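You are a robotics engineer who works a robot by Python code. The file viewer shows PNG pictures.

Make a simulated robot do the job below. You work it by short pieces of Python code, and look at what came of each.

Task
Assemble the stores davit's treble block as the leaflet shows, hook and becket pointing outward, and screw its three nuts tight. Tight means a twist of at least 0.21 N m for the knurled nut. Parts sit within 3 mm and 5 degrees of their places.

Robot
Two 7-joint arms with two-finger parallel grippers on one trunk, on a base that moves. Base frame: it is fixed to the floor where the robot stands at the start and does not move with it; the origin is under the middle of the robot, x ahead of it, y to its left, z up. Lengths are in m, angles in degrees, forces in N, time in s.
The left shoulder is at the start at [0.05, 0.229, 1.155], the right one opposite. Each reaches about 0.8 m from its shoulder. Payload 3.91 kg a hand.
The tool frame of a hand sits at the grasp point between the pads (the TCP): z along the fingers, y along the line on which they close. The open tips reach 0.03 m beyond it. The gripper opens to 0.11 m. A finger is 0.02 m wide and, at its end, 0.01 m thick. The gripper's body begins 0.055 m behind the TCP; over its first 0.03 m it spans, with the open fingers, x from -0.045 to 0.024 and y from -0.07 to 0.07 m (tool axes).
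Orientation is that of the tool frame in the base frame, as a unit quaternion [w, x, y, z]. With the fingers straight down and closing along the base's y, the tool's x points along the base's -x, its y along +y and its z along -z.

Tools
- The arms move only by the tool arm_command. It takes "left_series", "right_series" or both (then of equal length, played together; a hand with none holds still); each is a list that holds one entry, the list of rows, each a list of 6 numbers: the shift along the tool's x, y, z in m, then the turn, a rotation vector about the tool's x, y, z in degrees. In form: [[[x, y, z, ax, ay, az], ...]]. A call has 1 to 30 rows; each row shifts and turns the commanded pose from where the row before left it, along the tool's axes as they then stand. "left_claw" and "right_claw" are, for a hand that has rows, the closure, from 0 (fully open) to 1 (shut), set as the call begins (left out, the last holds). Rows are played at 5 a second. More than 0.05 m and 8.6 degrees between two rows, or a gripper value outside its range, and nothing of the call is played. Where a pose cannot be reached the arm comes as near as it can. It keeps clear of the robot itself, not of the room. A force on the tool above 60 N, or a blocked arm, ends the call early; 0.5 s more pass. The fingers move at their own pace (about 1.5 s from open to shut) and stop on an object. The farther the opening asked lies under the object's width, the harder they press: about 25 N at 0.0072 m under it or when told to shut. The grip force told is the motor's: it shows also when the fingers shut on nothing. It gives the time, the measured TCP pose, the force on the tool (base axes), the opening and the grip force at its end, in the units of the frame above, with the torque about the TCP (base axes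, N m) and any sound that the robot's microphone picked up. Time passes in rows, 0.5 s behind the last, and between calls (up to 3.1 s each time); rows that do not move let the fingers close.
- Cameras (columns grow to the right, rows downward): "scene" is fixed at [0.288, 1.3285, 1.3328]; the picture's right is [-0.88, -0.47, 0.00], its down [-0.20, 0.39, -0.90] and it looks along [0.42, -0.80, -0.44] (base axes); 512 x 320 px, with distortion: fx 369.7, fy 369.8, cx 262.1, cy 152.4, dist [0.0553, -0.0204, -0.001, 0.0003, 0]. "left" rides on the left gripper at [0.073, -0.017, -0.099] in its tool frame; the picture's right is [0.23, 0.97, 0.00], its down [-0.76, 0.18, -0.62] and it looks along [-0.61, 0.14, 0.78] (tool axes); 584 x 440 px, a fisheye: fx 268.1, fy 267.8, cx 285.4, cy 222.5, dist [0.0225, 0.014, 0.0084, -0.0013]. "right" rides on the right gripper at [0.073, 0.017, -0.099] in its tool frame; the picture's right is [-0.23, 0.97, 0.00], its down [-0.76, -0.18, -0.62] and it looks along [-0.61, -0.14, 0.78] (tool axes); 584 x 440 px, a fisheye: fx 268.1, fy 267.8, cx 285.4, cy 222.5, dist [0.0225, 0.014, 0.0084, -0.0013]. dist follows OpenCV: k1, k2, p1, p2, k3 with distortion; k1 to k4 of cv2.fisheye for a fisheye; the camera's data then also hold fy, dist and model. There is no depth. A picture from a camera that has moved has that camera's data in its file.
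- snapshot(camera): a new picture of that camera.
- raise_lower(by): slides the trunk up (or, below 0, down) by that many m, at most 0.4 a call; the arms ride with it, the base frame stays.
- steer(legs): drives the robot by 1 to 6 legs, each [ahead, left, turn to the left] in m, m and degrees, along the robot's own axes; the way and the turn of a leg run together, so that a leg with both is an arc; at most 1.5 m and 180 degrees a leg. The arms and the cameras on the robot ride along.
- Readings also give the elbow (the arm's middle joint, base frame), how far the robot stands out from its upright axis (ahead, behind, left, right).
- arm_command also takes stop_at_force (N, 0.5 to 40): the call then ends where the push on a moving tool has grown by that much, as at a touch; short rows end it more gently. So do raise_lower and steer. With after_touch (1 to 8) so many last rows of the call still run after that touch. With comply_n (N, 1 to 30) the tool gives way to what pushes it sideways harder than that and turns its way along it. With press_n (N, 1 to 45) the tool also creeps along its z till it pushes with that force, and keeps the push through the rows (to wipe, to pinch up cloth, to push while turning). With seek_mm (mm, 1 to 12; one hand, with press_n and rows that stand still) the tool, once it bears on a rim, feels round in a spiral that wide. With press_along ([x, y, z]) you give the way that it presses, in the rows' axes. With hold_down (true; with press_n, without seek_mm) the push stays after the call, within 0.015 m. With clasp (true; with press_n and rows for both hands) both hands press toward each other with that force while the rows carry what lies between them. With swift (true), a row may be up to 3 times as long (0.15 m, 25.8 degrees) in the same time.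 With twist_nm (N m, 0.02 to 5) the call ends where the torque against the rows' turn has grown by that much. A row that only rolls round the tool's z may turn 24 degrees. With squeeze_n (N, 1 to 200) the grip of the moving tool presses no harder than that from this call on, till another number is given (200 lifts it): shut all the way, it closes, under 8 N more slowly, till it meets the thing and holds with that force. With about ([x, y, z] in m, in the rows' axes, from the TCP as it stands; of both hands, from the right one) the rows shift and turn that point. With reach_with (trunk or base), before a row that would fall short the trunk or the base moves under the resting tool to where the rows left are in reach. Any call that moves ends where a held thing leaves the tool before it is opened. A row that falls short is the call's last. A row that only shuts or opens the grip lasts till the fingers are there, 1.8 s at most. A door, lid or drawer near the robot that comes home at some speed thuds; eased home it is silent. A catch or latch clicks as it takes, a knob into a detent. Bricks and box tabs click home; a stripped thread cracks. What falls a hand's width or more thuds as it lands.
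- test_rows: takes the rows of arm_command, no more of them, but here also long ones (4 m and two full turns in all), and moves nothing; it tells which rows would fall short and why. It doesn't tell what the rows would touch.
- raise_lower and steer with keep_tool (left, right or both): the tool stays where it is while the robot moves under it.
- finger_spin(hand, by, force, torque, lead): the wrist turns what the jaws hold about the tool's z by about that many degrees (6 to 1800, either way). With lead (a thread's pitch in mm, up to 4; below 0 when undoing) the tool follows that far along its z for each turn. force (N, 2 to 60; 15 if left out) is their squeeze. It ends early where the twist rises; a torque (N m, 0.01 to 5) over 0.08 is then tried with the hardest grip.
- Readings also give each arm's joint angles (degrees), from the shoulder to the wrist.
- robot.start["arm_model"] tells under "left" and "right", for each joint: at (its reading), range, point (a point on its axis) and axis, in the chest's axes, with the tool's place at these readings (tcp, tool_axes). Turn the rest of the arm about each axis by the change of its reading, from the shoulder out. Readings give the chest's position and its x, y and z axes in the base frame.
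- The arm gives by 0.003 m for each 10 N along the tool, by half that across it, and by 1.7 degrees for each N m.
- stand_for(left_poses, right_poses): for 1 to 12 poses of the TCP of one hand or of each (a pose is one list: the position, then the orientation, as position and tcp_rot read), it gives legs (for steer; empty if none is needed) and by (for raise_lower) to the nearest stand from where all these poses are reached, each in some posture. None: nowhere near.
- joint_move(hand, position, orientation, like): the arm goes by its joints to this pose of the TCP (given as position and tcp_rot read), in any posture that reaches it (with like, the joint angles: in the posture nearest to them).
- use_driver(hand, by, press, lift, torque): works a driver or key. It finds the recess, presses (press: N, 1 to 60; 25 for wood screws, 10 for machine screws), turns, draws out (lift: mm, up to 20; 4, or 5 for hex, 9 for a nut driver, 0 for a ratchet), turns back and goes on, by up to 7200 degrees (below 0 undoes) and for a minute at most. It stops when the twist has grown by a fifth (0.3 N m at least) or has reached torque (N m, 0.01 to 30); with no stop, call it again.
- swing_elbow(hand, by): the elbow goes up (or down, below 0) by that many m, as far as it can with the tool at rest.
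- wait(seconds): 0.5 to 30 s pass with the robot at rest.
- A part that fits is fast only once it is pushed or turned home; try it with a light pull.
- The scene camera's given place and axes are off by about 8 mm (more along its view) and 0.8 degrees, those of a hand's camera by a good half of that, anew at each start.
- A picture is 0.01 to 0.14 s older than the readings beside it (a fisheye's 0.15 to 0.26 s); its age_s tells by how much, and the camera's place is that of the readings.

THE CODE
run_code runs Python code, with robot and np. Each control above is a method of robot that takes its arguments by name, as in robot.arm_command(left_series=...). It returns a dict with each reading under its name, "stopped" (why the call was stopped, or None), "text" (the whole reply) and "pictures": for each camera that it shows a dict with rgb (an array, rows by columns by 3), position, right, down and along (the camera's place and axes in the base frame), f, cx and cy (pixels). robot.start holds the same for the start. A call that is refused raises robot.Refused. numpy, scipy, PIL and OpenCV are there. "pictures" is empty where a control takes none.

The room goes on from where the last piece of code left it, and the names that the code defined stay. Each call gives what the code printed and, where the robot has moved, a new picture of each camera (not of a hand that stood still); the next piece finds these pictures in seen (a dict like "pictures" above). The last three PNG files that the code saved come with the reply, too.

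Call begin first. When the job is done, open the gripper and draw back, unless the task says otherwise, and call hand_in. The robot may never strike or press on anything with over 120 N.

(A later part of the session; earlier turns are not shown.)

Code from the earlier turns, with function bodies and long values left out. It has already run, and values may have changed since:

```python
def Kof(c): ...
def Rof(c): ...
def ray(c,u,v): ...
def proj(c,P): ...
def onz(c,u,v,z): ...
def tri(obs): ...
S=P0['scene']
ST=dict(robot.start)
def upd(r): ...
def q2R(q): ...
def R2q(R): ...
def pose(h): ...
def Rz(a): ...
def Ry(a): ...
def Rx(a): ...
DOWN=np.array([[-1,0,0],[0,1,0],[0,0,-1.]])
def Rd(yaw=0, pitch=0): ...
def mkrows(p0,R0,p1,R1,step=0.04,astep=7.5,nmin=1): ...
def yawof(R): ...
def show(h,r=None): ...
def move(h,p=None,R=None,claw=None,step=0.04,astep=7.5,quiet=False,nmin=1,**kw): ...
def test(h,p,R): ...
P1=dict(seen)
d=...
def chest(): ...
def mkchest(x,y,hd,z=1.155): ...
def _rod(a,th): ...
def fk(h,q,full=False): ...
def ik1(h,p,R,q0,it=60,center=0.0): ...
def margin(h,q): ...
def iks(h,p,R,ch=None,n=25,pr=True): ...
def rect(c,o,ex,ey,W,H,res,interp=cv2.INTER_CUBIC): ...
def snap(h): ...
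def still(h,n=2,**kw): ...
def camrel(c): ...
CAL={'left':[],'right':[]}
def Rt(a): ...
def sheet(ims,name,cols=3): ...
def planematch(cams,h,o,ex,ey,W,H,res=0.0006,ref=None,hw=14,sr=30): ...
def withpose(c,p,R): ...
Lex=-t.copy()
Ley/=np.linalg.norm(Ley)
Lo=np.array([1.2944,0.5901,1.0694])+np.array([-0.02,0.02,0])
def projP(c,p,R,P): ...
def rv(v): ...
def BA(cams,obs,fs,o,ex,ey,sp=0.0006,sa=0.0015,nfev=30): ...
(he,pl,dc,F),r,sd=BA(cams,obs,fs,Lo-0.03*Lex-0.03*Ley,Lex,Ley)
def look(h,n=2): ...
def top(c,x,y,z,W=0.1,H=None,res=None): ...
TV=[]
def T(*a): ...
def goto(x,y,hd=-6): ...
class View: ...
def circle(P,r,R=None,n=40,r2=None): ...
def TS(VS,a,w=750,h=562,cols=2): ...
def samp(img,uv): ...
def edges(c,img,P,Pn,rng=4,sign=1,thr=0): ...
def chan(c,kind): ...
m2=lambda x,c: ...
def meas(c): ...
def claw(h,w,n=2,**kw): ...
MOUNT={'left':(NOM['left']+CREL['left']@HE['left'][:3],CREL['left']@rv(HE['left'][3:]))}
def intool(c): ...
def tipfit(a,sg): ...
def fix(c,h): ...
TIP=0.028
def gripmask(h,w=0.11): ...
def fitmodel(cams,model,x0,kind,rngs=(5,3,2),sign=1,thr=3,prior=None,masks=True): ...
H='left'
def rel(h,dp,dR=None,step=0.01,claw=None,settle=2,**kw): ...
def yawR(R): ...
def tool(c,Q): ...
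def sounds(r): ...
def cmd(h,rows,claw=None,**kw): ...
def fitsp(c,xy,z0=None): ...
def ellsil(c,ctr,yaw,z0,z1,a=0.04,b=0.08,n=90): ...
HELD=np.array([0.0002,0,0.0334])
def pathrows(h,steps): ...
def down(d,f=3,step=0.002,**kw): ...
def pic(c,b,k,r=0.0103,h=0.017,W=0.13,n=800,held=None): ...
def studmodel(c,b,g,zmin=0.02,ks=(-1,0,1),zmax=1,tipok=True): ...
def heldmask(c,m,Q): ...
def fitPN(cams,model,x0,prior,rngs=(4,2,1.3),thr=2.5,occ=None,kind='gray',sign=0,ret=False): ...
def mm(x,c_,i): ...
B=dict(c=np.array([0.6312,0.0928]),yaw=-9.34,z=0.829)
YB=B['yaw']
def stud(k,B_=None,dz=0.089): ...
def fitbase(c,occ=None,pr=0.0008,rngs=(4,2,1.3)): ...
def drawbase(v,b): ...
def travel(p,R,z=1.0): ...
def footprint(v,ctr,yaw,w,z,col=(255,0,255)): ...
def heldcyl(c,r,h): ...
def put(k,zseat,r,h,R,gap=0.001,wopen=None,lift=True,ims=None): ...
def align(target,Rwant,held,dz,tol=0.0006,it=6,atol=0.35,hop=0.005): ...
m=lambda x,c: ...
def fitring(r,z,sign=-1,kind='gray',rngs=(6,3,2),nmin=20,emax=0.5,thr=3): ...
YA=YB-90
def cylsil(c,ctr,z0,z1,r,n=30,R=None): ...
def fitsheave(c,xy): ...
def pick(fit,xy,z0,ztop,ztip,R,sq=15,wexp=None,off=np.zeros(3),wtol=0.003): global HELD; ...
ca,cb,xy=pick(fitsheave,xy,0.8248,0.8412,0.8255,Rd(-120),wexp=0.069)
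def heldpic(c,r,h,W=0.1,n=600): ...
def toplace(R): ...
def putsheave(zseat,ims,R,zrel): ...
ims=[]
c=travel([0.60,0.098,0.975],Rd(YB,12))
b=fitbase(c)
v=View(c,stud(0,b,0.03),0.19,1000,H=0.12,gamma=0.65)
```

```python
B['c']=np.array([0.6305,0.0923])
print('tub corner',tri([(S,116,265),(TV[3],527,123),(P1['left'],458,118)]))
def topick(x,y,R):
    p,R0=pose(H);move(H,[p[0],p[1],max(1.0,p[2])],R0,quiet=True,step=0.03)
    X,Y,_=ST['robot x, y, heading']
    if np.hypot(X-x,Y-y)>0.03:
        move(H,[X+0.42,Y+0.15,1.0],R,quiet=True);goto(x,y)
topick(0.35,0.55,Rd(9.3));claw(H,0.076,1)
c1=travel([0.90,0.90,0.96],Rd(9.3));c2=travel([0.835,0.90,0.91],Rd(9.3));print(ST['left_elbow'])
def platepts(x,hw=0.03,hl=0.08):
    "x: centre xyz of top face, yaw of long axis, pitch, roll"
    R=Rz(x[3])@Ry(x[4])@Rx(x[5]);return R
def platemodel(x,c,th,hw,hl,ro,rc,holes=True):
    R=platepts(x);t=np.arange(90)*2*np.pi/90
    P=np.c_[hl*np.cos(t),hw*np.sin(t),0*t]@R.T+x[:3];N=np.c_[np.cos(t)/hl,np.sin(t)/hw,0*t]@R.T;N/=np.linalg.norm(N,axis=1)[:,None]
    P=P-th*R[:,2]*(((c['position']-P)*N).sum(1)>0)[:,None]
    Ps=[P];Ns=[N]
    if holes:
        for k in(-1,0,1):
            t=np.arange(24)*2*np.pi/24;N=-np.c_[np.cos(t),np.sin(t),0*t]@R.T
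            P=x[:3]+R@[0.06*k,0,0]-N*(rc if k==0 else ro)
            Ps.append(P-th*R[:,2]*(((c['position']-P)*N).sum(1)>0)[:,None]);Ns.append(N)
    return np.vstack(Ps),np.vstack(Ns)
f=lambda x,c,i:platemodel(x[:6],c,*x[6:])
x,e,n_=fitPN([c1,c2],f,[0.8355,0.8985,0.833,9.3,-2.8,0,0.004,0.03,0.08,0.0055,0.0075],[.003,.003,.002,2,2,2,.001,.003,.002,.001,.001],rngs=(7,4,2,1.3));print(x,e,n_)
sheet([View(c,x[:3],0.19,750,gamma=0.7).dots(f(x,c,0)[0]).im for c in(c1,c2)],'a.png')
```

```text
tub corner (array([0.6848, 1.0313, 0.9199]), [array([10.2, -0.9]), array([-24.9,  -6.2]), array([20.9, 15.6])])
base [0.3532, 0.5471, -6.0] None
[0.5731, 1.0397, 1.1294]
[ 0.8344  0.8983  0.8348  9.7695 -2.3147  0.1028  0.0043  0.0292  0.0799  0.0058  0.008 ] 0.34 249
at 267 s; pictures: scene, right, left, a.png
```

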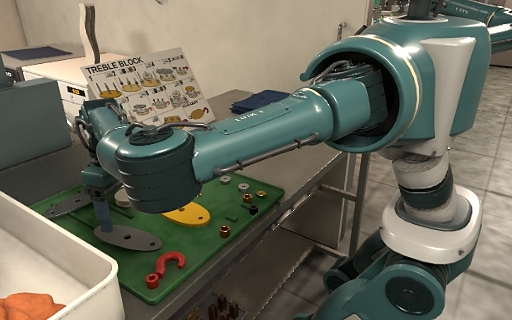

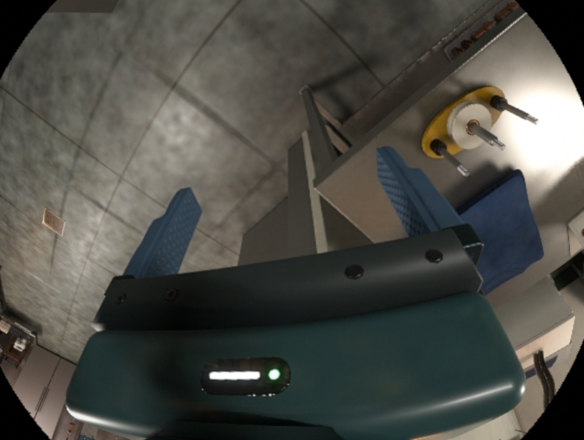

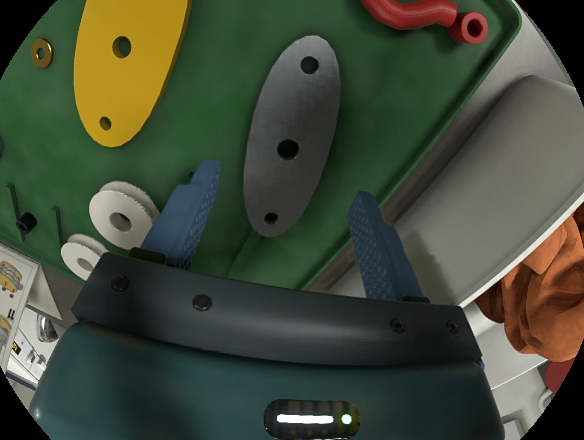

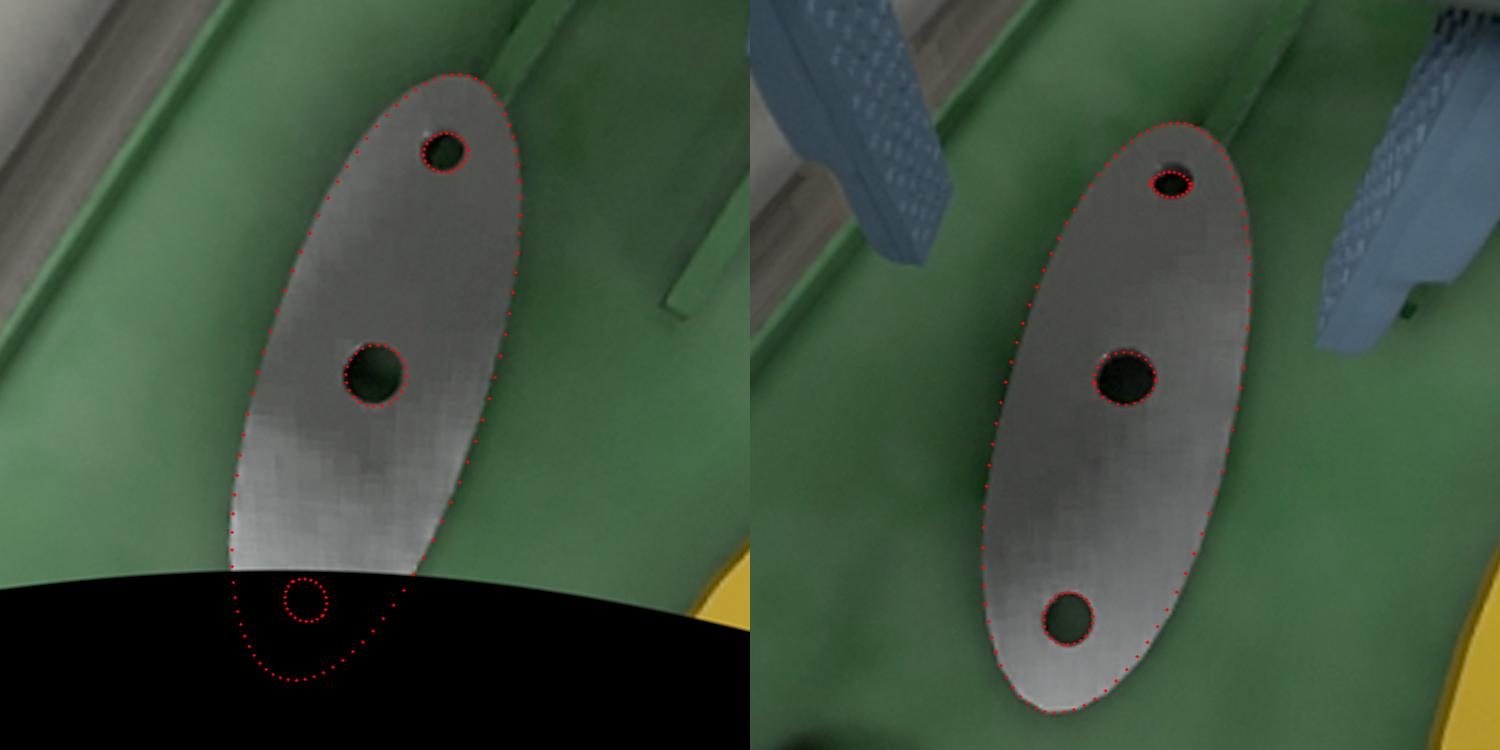

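```python
GP=(0.004,0.029,0.08,0.0058,0.0079)
def fitplate(c,x0,dims,pr=(.003,.003,.0007,2,.7,.7),rngs=(7,4,2,1.3)):
    x,e,n=fitPN([c],lambda x,c,i:platemodel(x,c,*dims),x0,pr,rngs=rngs);print('  plate',x,e,n);assert n>50 and e<0.5
    return x
xp=fitplate(c2,[0.8344,0.8983,0.833,9.8,-2.5,0],GP)
Rg=Rd(xp[3],2.5)
fitp=lambda c,xy:fitplate(c,np.r_[xy,xp[2:]],GP)[:2]
off=-Rg[:,2]*(TIP-0.0075);off[2]=0
ca,cb,xy=pick(fitp,xp[:2],0.8285,0.838,0.8258,Rg,sq=25,wexp=0.057,off=off)
rel(H,[0,0,0.04]);c=look(H,0);show(H)
def inhand(c,dims,x0=None,pr=(.002,.001,.0015,2,2,1)):
    "pose of a held plate, in an upright frame fixed to the tool (DOWN orientation at origin)"
    d=withpose(c,DOWN@MOUNT[H][0],DOWN@MOUNT[H][1])
    x=fitplate(d,x0,dims,pr);return x,d
xh,d=inhand(c,GP,np.r_[DOWN@HELD+[0,0,dims_th] if (dims_th:=0.004) else 0,0,0,0])
sheet([View(d,xh[:3],0.2,800,gamma=0.7,up=[1,0,0]).dots(platemodel(xh,d,*GP)[0]).im],'a.png')
```

```text
plate [ 0.8345  0.8981  0.8342  9.4782 -2.8233  0.0299] 0.36 150
  plate [ 0.8344  0.898   0.8346  9.4747 -2.6842  0.0325] 0.34 153
  err mm [ -4.3  -1.5 -39.1] deg [ 0.43 -2.56  0.09]
  plate [ 0.8347  0.8974  0.8349  9.5204 -2.817  -0.0241] 0.49 146
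  err mm [ 1.3 -1.1 -1.2] deg [ 0.06 -0.56 -0.49]
  plate [ 0.8349  0.8967  0.8339  9.3041 -2.3831  0.0621] 0.48 142
  err mm [ 0.8 -0.8  2.1] deg [-0.19 -0.2   0.1 ]
  plate [ 0.8349  0.8988  0.8344  9.5294 -2.6901 -0.0499] 0.47 148
  err mm [-0.4 -0.1 -0.3] deg [ 0.16  0.14 -0.  ]
left p [0.8342 0.8965 0.8546] yaw 9.41 z [ 0.0437  0.0056 -0.999 ] F [0.3, -0.9, 0.6] T [0.03, -0.02, -0.02] w 0.0757 gf 0.1 t 272.6 
  plate [ 0.8351  0.898   0.8346  9.3981 -2.4075 -0.0042] 0.58 127
Traceback (most recent call last):
  File "code47", line 10, in <module>
    ca,cb,xy=pick(fitp,xp[:2],0.8285,0.838,0.8258,Rg,sq=25,wexp=0.057,off=off)
             ~~~~^^^^^^^^^^^^^^^^^^^^^^^^^^^^^^^^^^^^^^^^^^^^^^^^^^^^^^^^^^^^^
  File "code43", line 9, in pick
    xy=fit(c,xy);print('in hand',tool(c,[*xy,z0])*1e3)
  File "code47", line 8, in <lambda>
    fitp=lambda c,xy:fitplate(c,np.r_[xy,xp[2:]],GP)[:2]
                     ~~~~~~~~^^^^^^^^^^^^^^^^^^^^^^^
  File "code47", line 4, in fitplate
    x,e,n=fitPN([c],lambda x,c,i:platemodel(x,c,*dims),x0,pr,rngs=rngs);print('  plate',x,e,n);assert n>50 and e<0.5
                                                                                                      ^^^^^^^^^^^^^^
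AssertionError
at 273 s; pictures: scene, left
```

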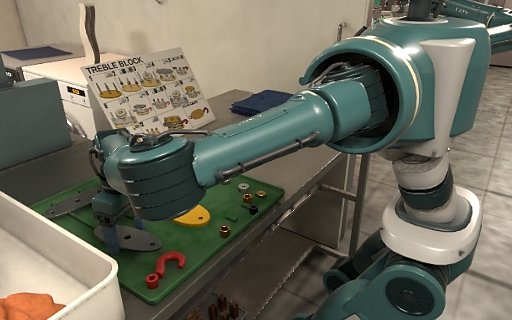

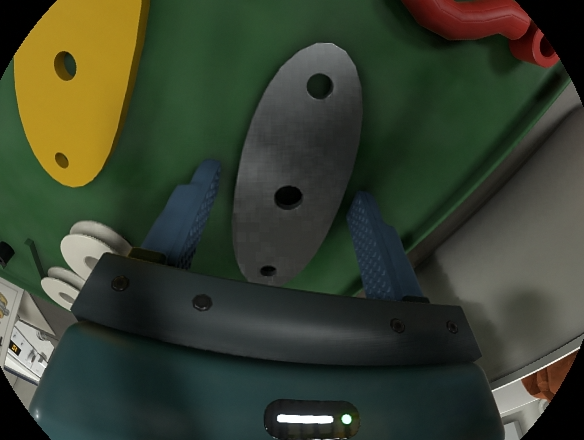

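```python
c3=look(H)
def f(x,c,i):
    y=x[:6].copy();y[:3]+=x[11+3*i:14+3*i];return platemodel(y,c,*x[6:11])
x,e,n_=fitPN([c1,c2,c3],f,[0.8349,0.898,0.834,9.5,-2.6,0,0.004,0.029,0.08,0.0058,0.0079]+[0]*9,[.003,.003,.002,2,2,2,.001,.003,.002,.001,.001]+[0.0005]*9,rngs=(4,2,1.3));print(x,e,n_)
sheet([View(c3,x[:3],0.2,900,gamma=0.7).dots(f(x,c3,2)[0]).im],'a.png')
```

```text
[ 0.8344  0.8983  0.8347  9.6364 -3.0384 -1.708   0.001   0.0292  0.0798  0.0058  0.0078 -0.0001  0.0006 -0.0001 -0.0002 -0.0002 -0.      0.0003
 -0.0004  0.0002] 0.29 400
at 274 s; pictures: scene, a.png
```

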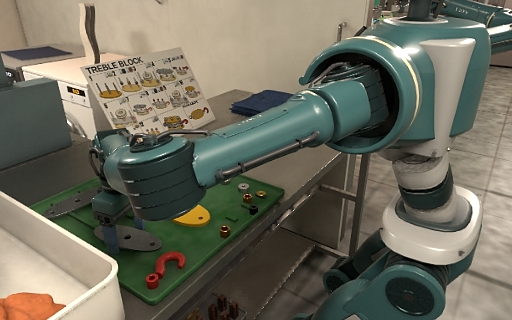

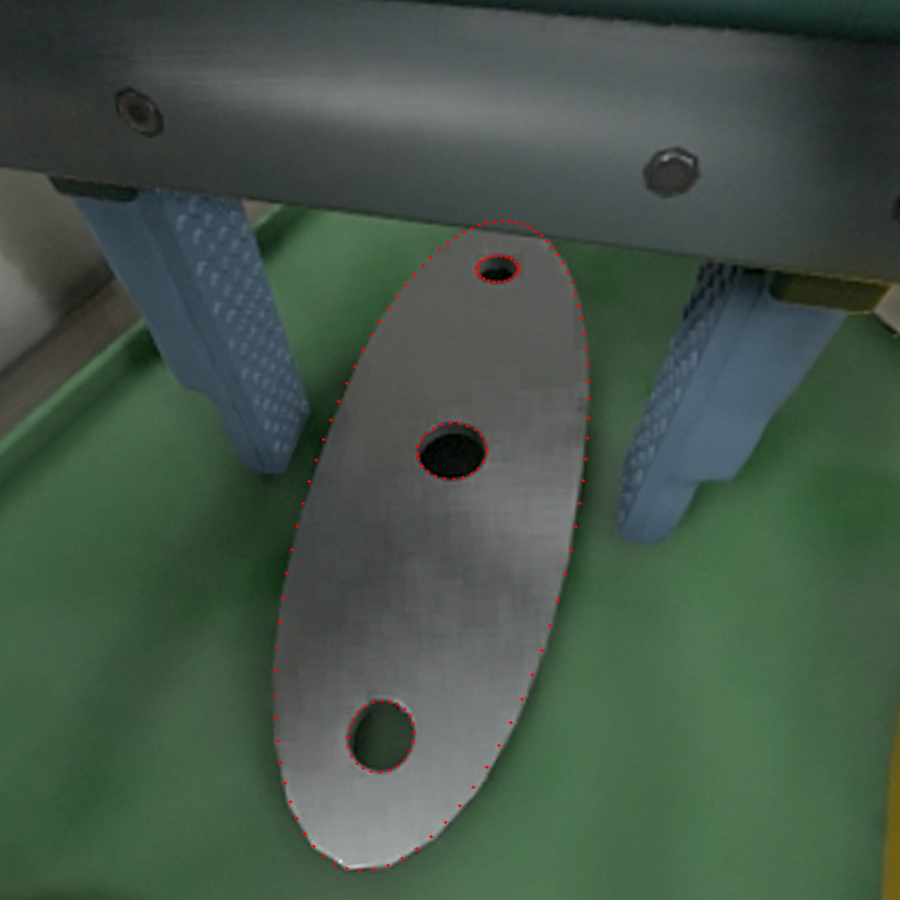

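```python
r=down(0.006,3,0.001);c=look(H);print('tips at',c['P'][2]-TIP,r['stopped'])
rel(H,[0,0,0.001]);c=look(H,0);print(c['P'])
claw(H,0,9,squeeze_n=25);show(H)
rel(H,[0,0,0.04]);c=look(H,0);show(H)
GP=(0.0012,0.0292,0.0798,0.0058,0.0078)
def fitplate(c,x0,dims,pr=(.003,.003,.0007,2,.7,.7),rngs=(7,4,2,1.3)):
    x,e,n=fitPN([c],lambda x,c,i:platemodel(x,c,*dims),x0,pr,rngs=rngs);print('  plate',x,e,n);assert n>50 and e<0.7
    return x
def inhand(c,dims,x0=None,pr=(.002,.001,.0015,2,2,1)):
    d=withpose(c,DOWN@MOUNT[H][0],DOWN@MOUNT[H][1])
    x=fitplate(d,x0,dims,pr);return x,d
xh,d=inhand(c,GP,[0,0,-0.02,0,0,0])
sheet([View(d,xh[:3],0.2,800,gamma=0.7,up=[1,0,0]).dots(platemodel(xh,d,*GP)[0]).im],'a.png')
```

```text
!! stopped in row 3 (left hand): the force on the tool changed by as much as was asked; the commanded pose now lies on the row's line, as far along as the tool got
left p [0.834  0.8967 0.8545] yaw 9.41 z [ 0.0437  0.0056 -0.999 ] F [-0.9, 0.2, 0.1] T [0.03, 0.03, 0.02] w 0.076 gf 0.1 t 274.7 STOP:stopped in row 3 (left hand): the force on the tool changed by as much as was asked; the commanded pose now lies on the row's line, as far along as the tool got
tips at 0.8262787194366088 stopped in row 3 (left hand): the force on the tool changed by as much as was asked; the commanded pose now lies on the row's line, as far along as the tool got
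[0.8336 0.8973 0.8545]
left p [0.8337 0.8979 0.855 ] yaw 9.41 z [ 0.0437  0.0056 -0.999 ] F [-0.1, -0.5, 0.5] T [0.01, -0.01, 0.02] w 0.0577 gf 25.0 t 278.2 
left p [0.8333 0.897  0.8946] yaw 9.41 z [ 0.0437  0.0056 -0.999 ] F [-0.2, -0.3, -3.0] T [0.01, 0.01, 0.0] w 0.0577 gf 25.6 t 279.7 
  plate [-0.0002  0.0001 -0.0195 -0.2945 -0.6741  0.3114] 0.35 122
at 280 s; pictures: scene, left, a.png
```

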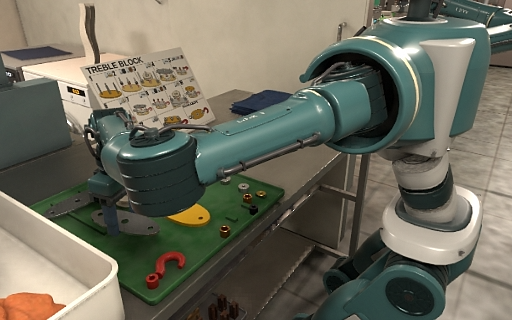

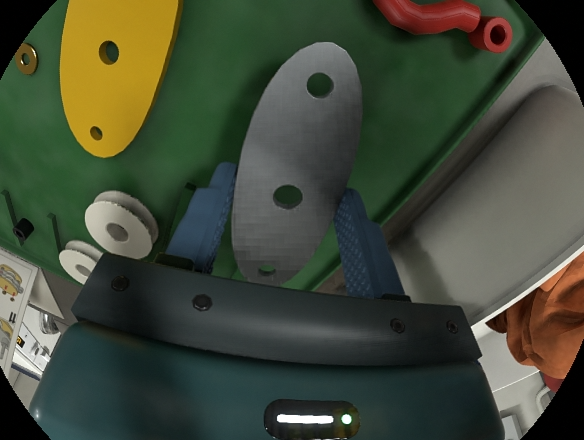

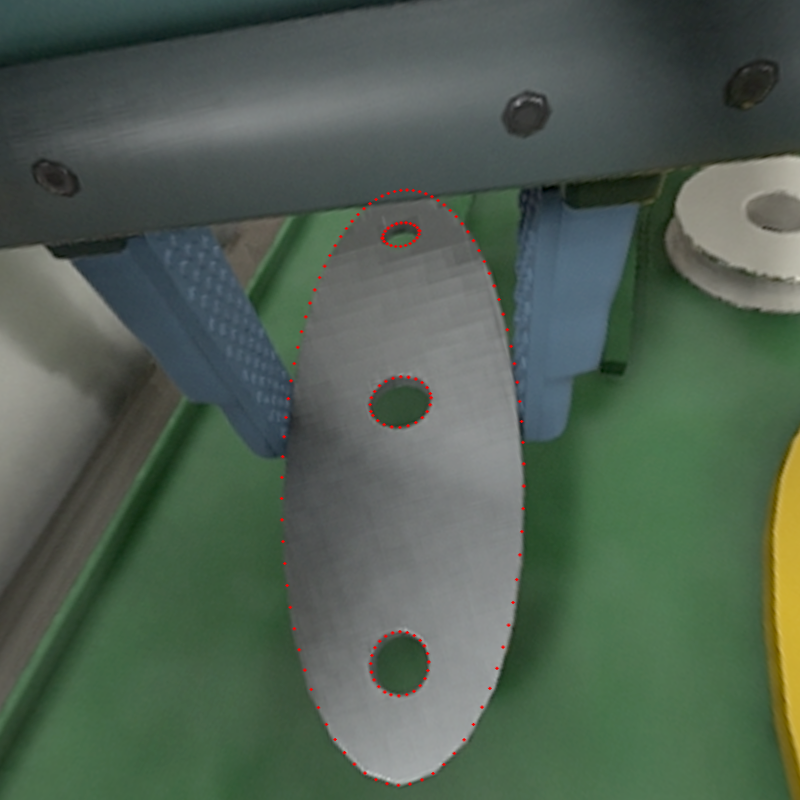

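```python
FLOOR=0.8257
def platepose(xh,th):
    Rp=platepts(xh);held=DOWN.T@(xh[:3]-th*Rp[:,2]);return held,Rp
HELD,Rp=platepose(xh,0.004);Rw=Rz(YA)@Rp.T@DOWN;print(HELD)
toplace(Rw)
travel(stud(0)+[0,0,HELD[2]+0.025],Rw)
xh,d=inhand(look(H,0),GP,xh);HELD,Rp=platepose(xh,0.004);Rw=Rz(YA)@Rp.T@DOWN
c,t=align(lambda c:stud(0),Rw,HELD,0.006,tol=0.0006,atol=0.4)
def platepic(c,xh,dims,W=0.17,n=800):
    Rw_=c['R']@DOWN.T;d=withpose(c,DOWN@MOUNT[H][0],DOWN@MOUNT[H][1]);Q=platemodel(xh,d,*dims)[0]@Rw_.T+c['P']
    v=View(c,stud(0.3),W,n,gamma=0.7,up=Rz(YA)@[1,0,0]).dots(Q,(255,255,0))
    for k in(-1,0,1): v.circ(stud(k),0.0036,(0,255,0),n=16)
    return v.im
sheet([platepic(c,xh,GP)],'a.png')
```

```text
[0.0001 0.0001 0.0235]
base [0.2798, 0.224, -5.9] None
  plate [-0.0002  0.0001 -0.0193 -0.262  -0.4999  0.1439] 0.24 126
  err mm [  1.3  -1.  -18.2] deg [-0.17  0.03 -0.04]
  err mm [ 0.8  1.6 -0.4] deg [-0.04  0.05 -0.08]
  err mm [0.6 0.4 2. ] deg [-0.09  0.01  0.01]
  err mm [ 1.3  1.  -0.3] deg [-0.15 -0.03 -0.03]
  err mm [-0.   0.5 -0.4] deg [-0.22  0.01  0.  ]
at 296 s; pictures: scene, right, left, a.png
```

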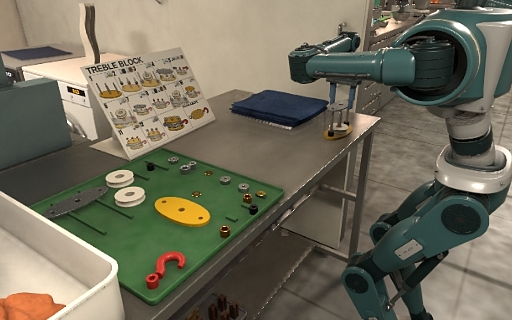

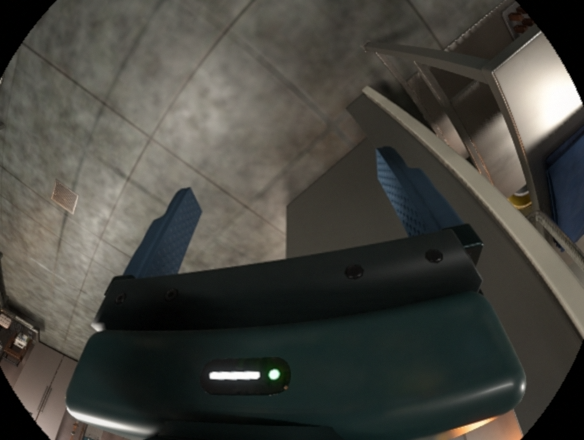

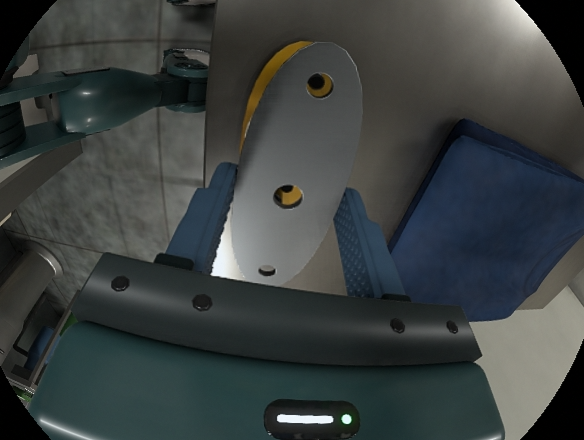

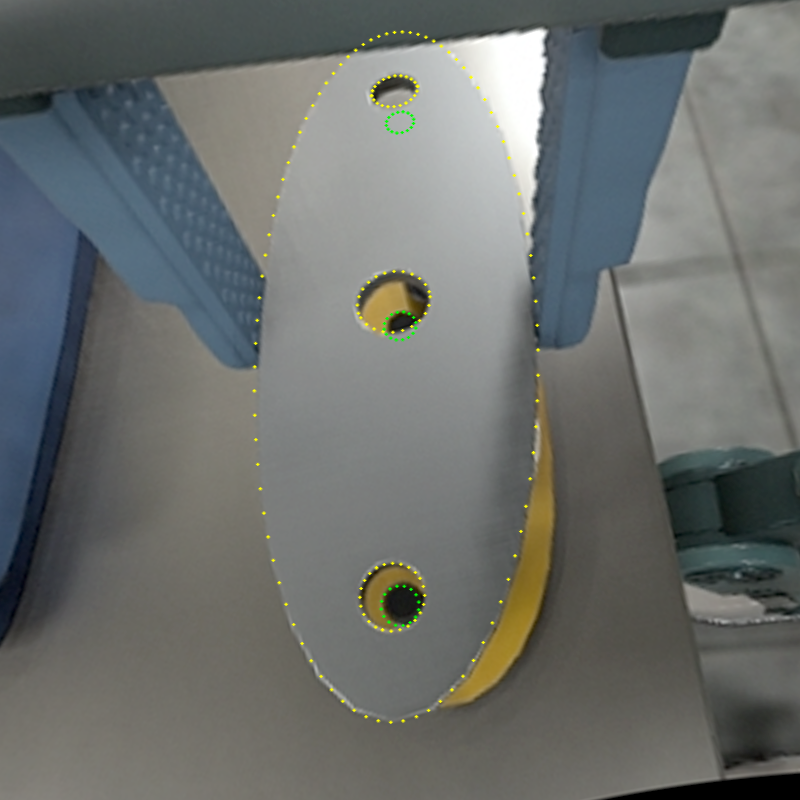

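```python
ims=[]
def bottom(c=None):
    if c is None: p,R=pose(H);return p+R@HELD
    return c['P']+c['R']@HELD
r=down(0.016,3);c=look(H);print(bottom(c));ims.append(platepic(c,xh,GP,n=600))
if not r['stopped']:
    r=down(0.022,4);c=look(H);print(bottom(c));ims.append(platepic(c,xh,GP,n=600))
sheet(ims,'a.png')
```

```text
left p [0.6309 0.0916 0.9324] yaw -99.08 z [-0.0004  0.0128 -0.9999] F [-0.2, 0.8, -3.4] T [-0.01, 0.01, 0.01] w 0.0577 gf 24.6 t 298.2 
[0.6318 0.0918 0.9085]
left p [0.6321 0.0925 0.909 ] yaw -98.76 z [-0.0087  0.0163 -0.9998] F [-0.6, -0.5, -2.8] T [-0.01, 0.04, 0.01] w 0.0577 gf 24.3 t 301.3 
[0.6305 0.0927 0.8861]
at 302 s; pictures: scene, left, a.png
```

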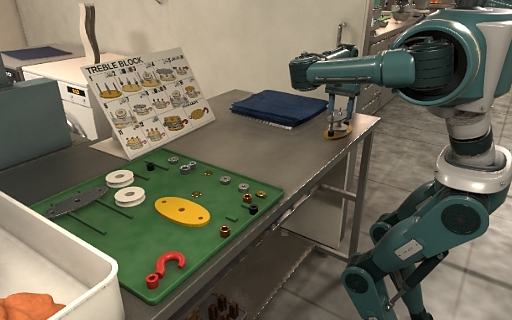

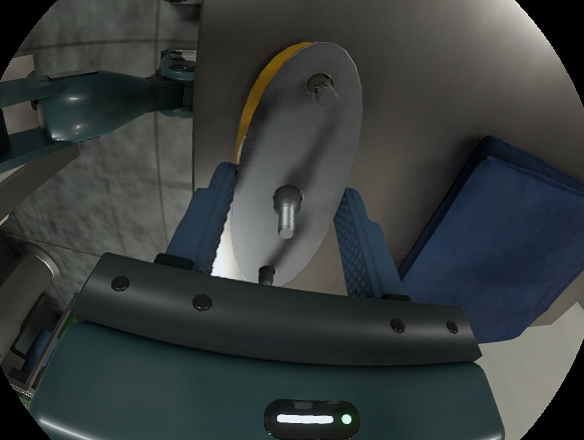

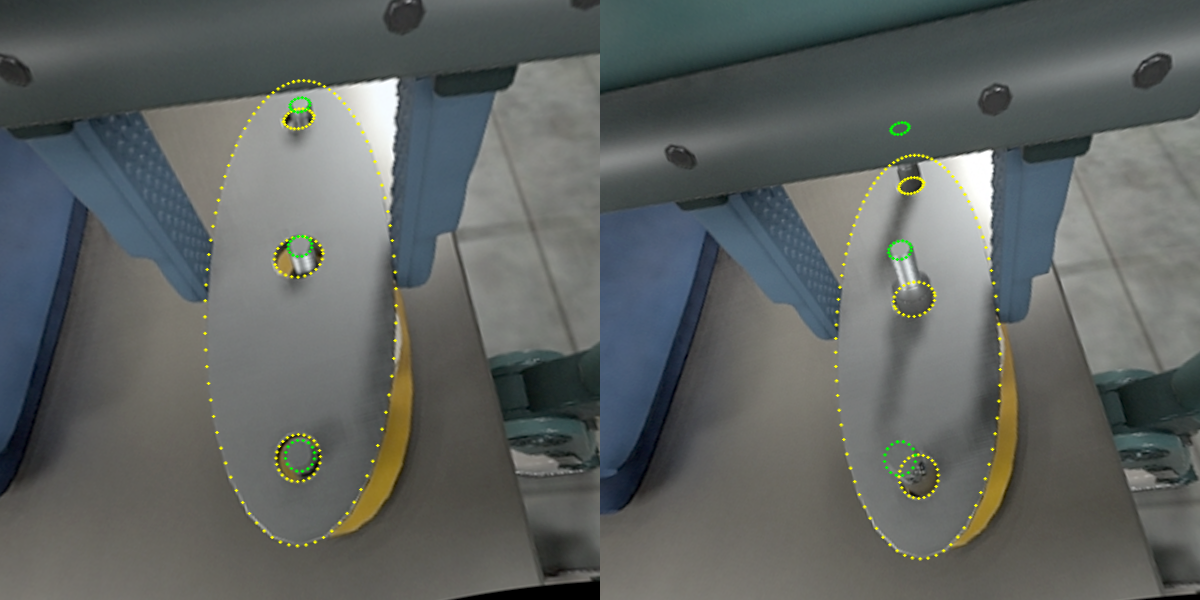

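```python
r=down(bottom()[2]-0.8505,4,0.003);c=look(H);print(bottom(c));assert bottom(c)[2]<0.853
claw(H,0.084,6);rel(H,[0,0,0.115],step=0.015);claw(H,0.04,1)
ZMIN=0.028
c=travel([0.57,0.102,0.975],Rd(YB,25));claw(H,0.11);c=look(H,4);b=fitbase(c);print(b)
xg=fitplate(c,[*b['c'],0.850,YA,0,0],GP,pr=(.001,.001,.003,1,1,1),rngs=(4,2,1.3))
v=View(c,stud(0,b,0.03),0.19,1000,H=0.12,gamma=0.65).dots(platemodel(xg,c,*GP)[0]);sheet([v.im],'a.png')
```

```text
left p [0.6297 0.0918 0.8758] yaw -98.92 z [-0.0061  0.0132 -0.9999] F [-0.1, -2.9, -2.5] T [-0.09, 0.01, 0.01] w 0.0577 gf 25.2 t 304.6 
[0.63   0.0926 0.852 ]
{'c': array([0.6308, 0.0927]), 'yaw': np.float64(-9.17), 'z': np.float64(0.829983216667644), 'e': 0.14, 'n': 164}
  plate [  0.6297   0.0932   0.8529 -98.8096   0.0704  -0.5101] 0.25 141
at 317 s; pictures: scene, left, a.png
```

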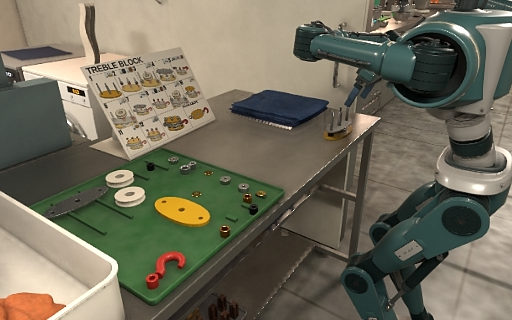

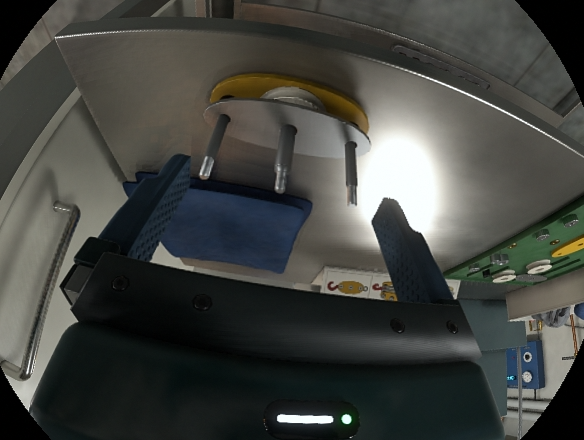

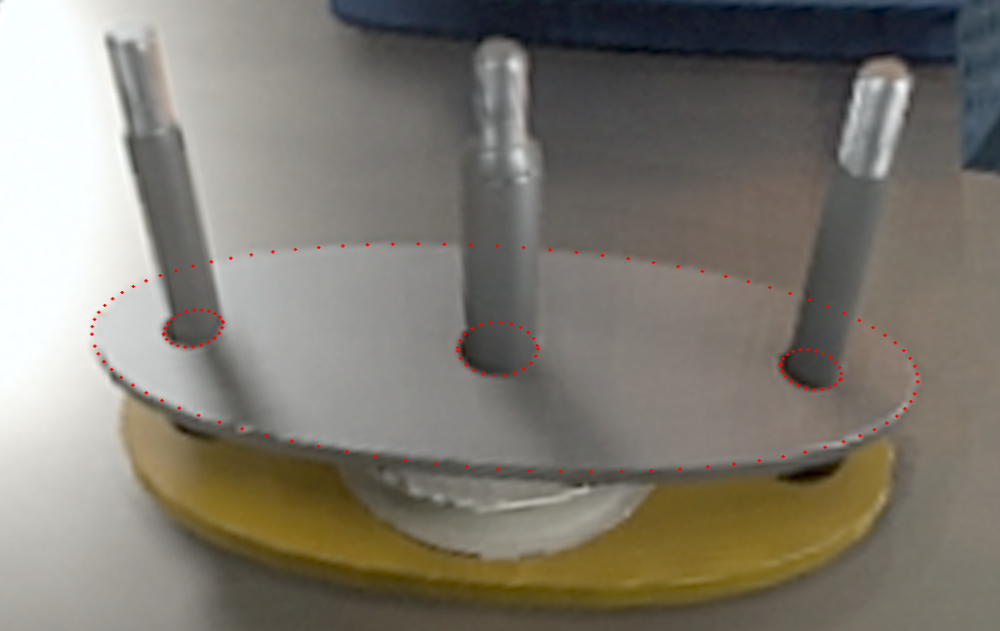

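```python
o_=Lo-0.03*Lex-0.03*Ley;nz=np.cross(Lex,Ley)
o2=o_+pl[0]*nz;ex2=Lex+pl[1]*nz;ex2/=np.linalg.norm(ex2);ey2=Ley+pl[2]*nz;ey2-=ex2*(ex2@ey2);ey2/=np.linalg.norm(ey2)
ims=[]
for k in (0,5):
    c=fix(CAL['left'][k],'left');ims.append(rect(c,o2+0.315*ex2+0.225*ey2,ex2,ey2,0.13,0.07,0.0001))
sheet(ims,'a.png',1)
sheet([top(c1,0.70,0.935,0.836,0.13,res=0.0002),top(fix(TV[3]['raw'],'left'),0.70,0.935,0.836,0.13,res=0.0002)],'b.png')
```

```text
at 317 s; pictures: a.png, b.png
```

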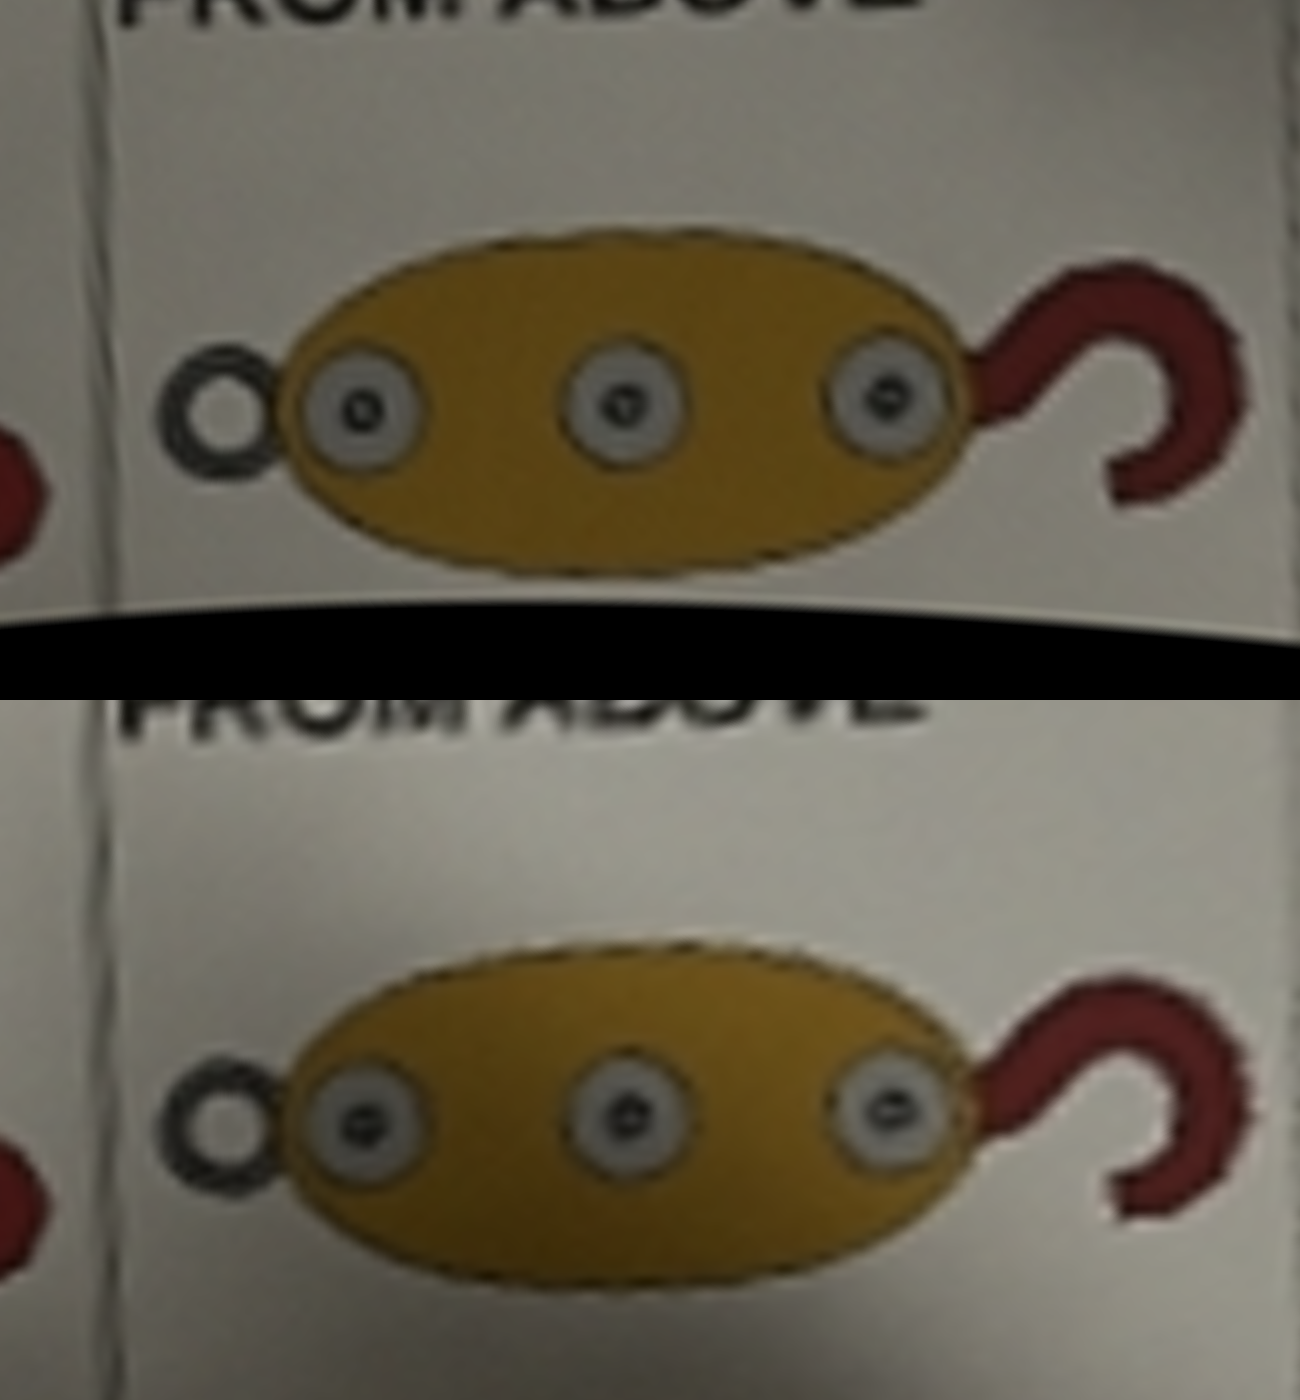

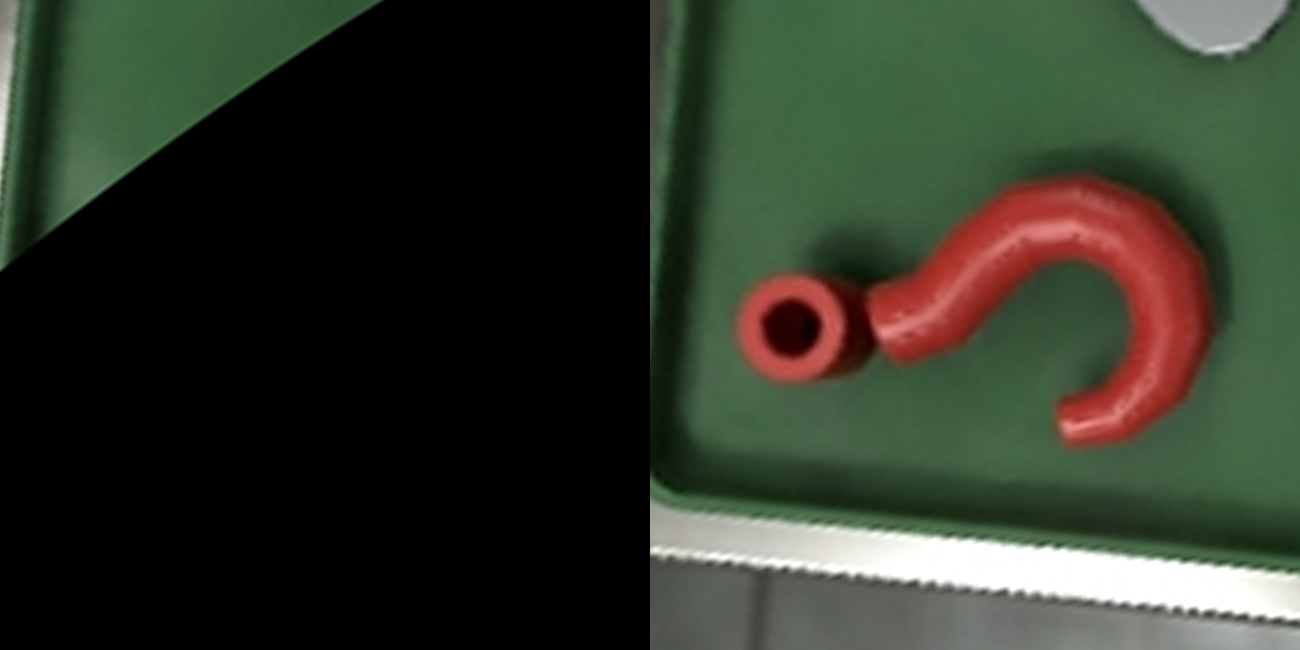

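```python
topick(0.37,0.42,Rd(-95));claw(H,0.036,1)
c1=travel([0.916,0.53,0.93],Rd(-95));c2=travel([0.9157,0.572,0.897],Rd(-95))
VS=[View(c,[0.917,0.59,0.843],0.09,700,gamma=0.7,up=[0,-1,0]) for c in(c1,c2)]
sheet([top(c,0.917,0.589,0.843,0.08,res=0.00011) for c in(c1,c2)],'a.png')
```

```text
base [0.3694, 0.415, -5.8] None
at 330 s; pictures: scene, right, left, a.png
```

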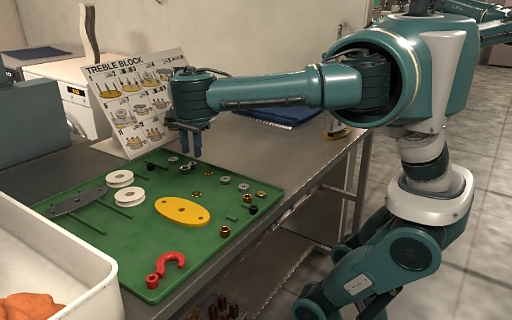

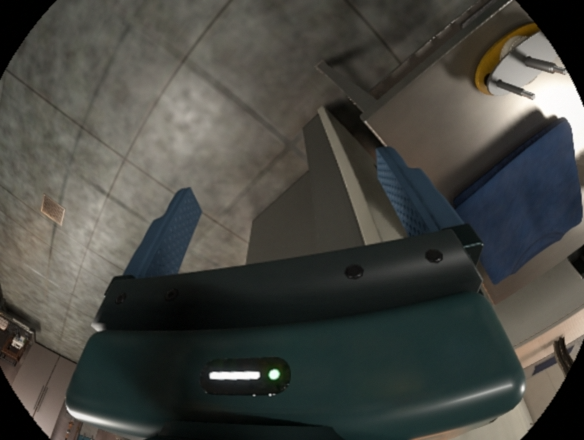

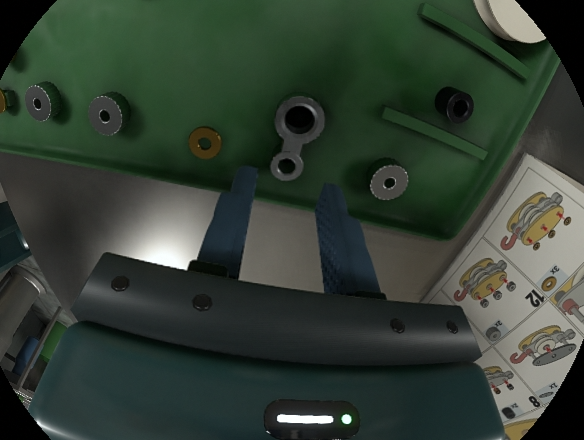

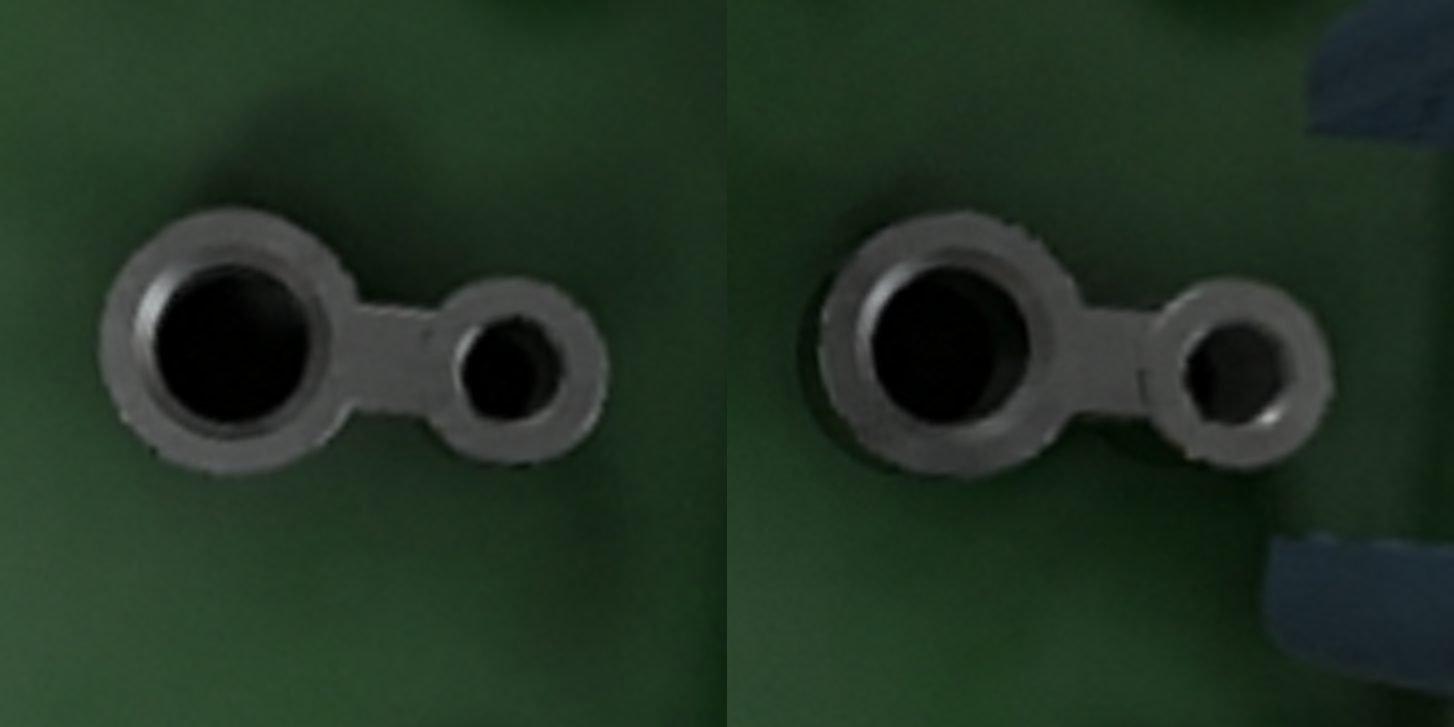

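```python
def arcs(spec,x):
    "spec: (cx,cy,dz,r,a0,a1,n,outward) in the part's frame; x: x,y,z,yaw[,pitch,roll]"
    R=Rz(x[3]) if len(x)<6 else platepts(x);P=[];N=[]
    for cx,cy,dz,r,a0,a1,n,sg in spec:
        a=np.radians(np.linspace(a0,a1,n));nn=np.c_[np.cos(a),np.sin(a),0*a]
        P.append((nn*r+[cx,cy,dz])@R.T+x[:3]);N.append(sg*nn@R.T)
    return np.vstack(P),np.vstack(N)
BECK=[(0,0,0,0.0102,50,310,24,1),(0,0,-0.0007,0.0056,0,345,24,-1),(0.0313,0,0,0.0145,-145,145,30,1),(0.0313,0,-0.0015,0.0087,0,345,24,-1)]
def fitarcs(cs,spec,x0,pr,rngs=(6,3,2,1.3),sign=0,kind='gray',emax=0.6,nmin=30):
    x,e,n=fitPN(cs,lambda x,c,i:arcs(spec,x),x0,pr,rngs=rngs,sign=sign,kind=kind);print('  fit',x,e,n);assert n>nmin and e<emax
    return x
xb=fitarcs([c1,c2],BECK,[0.9163,0.5728,0.843,84.2],[.003,.003,.002,5],sign=1)
fitb=lambda c,xy:fitarcs([c],BECK,[*xy,xb[2],xb[3]],[.003,.003,.0003,3],sign=1)[:2]
Rg=Rd(xb[3]-180)
ca,cb,xy=pick(fitb,xb[:2],FLOOR,0.8435,0.830,Rg,sq=25,wexp=0.02)
rel(H,[0,0,0.04]);c=look(H,0);show(H)
def upr(c): return withpose(c,DOWN@MOUNT[H][0],DOWN@MOUNT[H][1])
d=upr(c);xh=fitarcs([d],BECK,[*(DOWN@HELD+[0,0,0.0175]),180],[.001,.001,.0007,3],sign=1)
sheet([View(d,xh[:3]+[-0.015,0,0],0.09,600,gamma=0.7,up=[1,0,0]).dots(arcs(BECK,xh)[0]).im],'a.png');print(HELD)
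```

```text
fit [ 0.916   0.5724  0.8424 83.9415] 0.3 197
  fit [ 0.9158  0.5727  0.8426 84.1556] 0.28 102
  err mm [ -1.    1.2 -20.5] deg [-0.15 -0.1  -1.12]
  fit [ 0.9164  0.5728  0.8426 83.8394] 0.25 98
  err mm [ 0.7 -0.7 -0.6] deg [-0.21 -0.09 -0.06]
  fit [ 0.9158  0.5713  0.8427 83.7544] 0.28 95
  err mm [ 0.4 -0.4 -0.2] deg [-0.08 -0.01 -0.13]
left p [0.9157 0.5712 0.8582] yaw -96.00 z [ 0.0001  0.0028 -1.    ] F [-0.4, 0.8, 1.2] T [-0.01, 0.0, 0.02] w 0.0356 gf 0.2 t 334.4 
  fit [ 0.9161  0.5719  0.8428 83.8862] 0.28 90
in hand [ 0.5261  0.9095 31.9643]
left p [0.9158 0.5713 0.8584] yaw -96.00 z [ 0.0001  0.0028 -1.    ] F [0.2, 0.8, -0.2] T [-0.01, 0.0, 0.0] w 0.0205 gf 25.1 t 337.3 
left p [0.9148 0.5739 0.8978] yaw -95.91 z [ 0.0001  0.0028 -1.    ] F [-0.1, 0.1, -1.1] T [-0.02, -0.04, 0.01] w 0.0205 gf 25.0 t 338.8 
  fit [ -0.001    0.0001  -0.0142 178.9582] 0.44 63
[0.0005 0.     0.032 ]
at 339 s; pictures: scene, left, a.png
```

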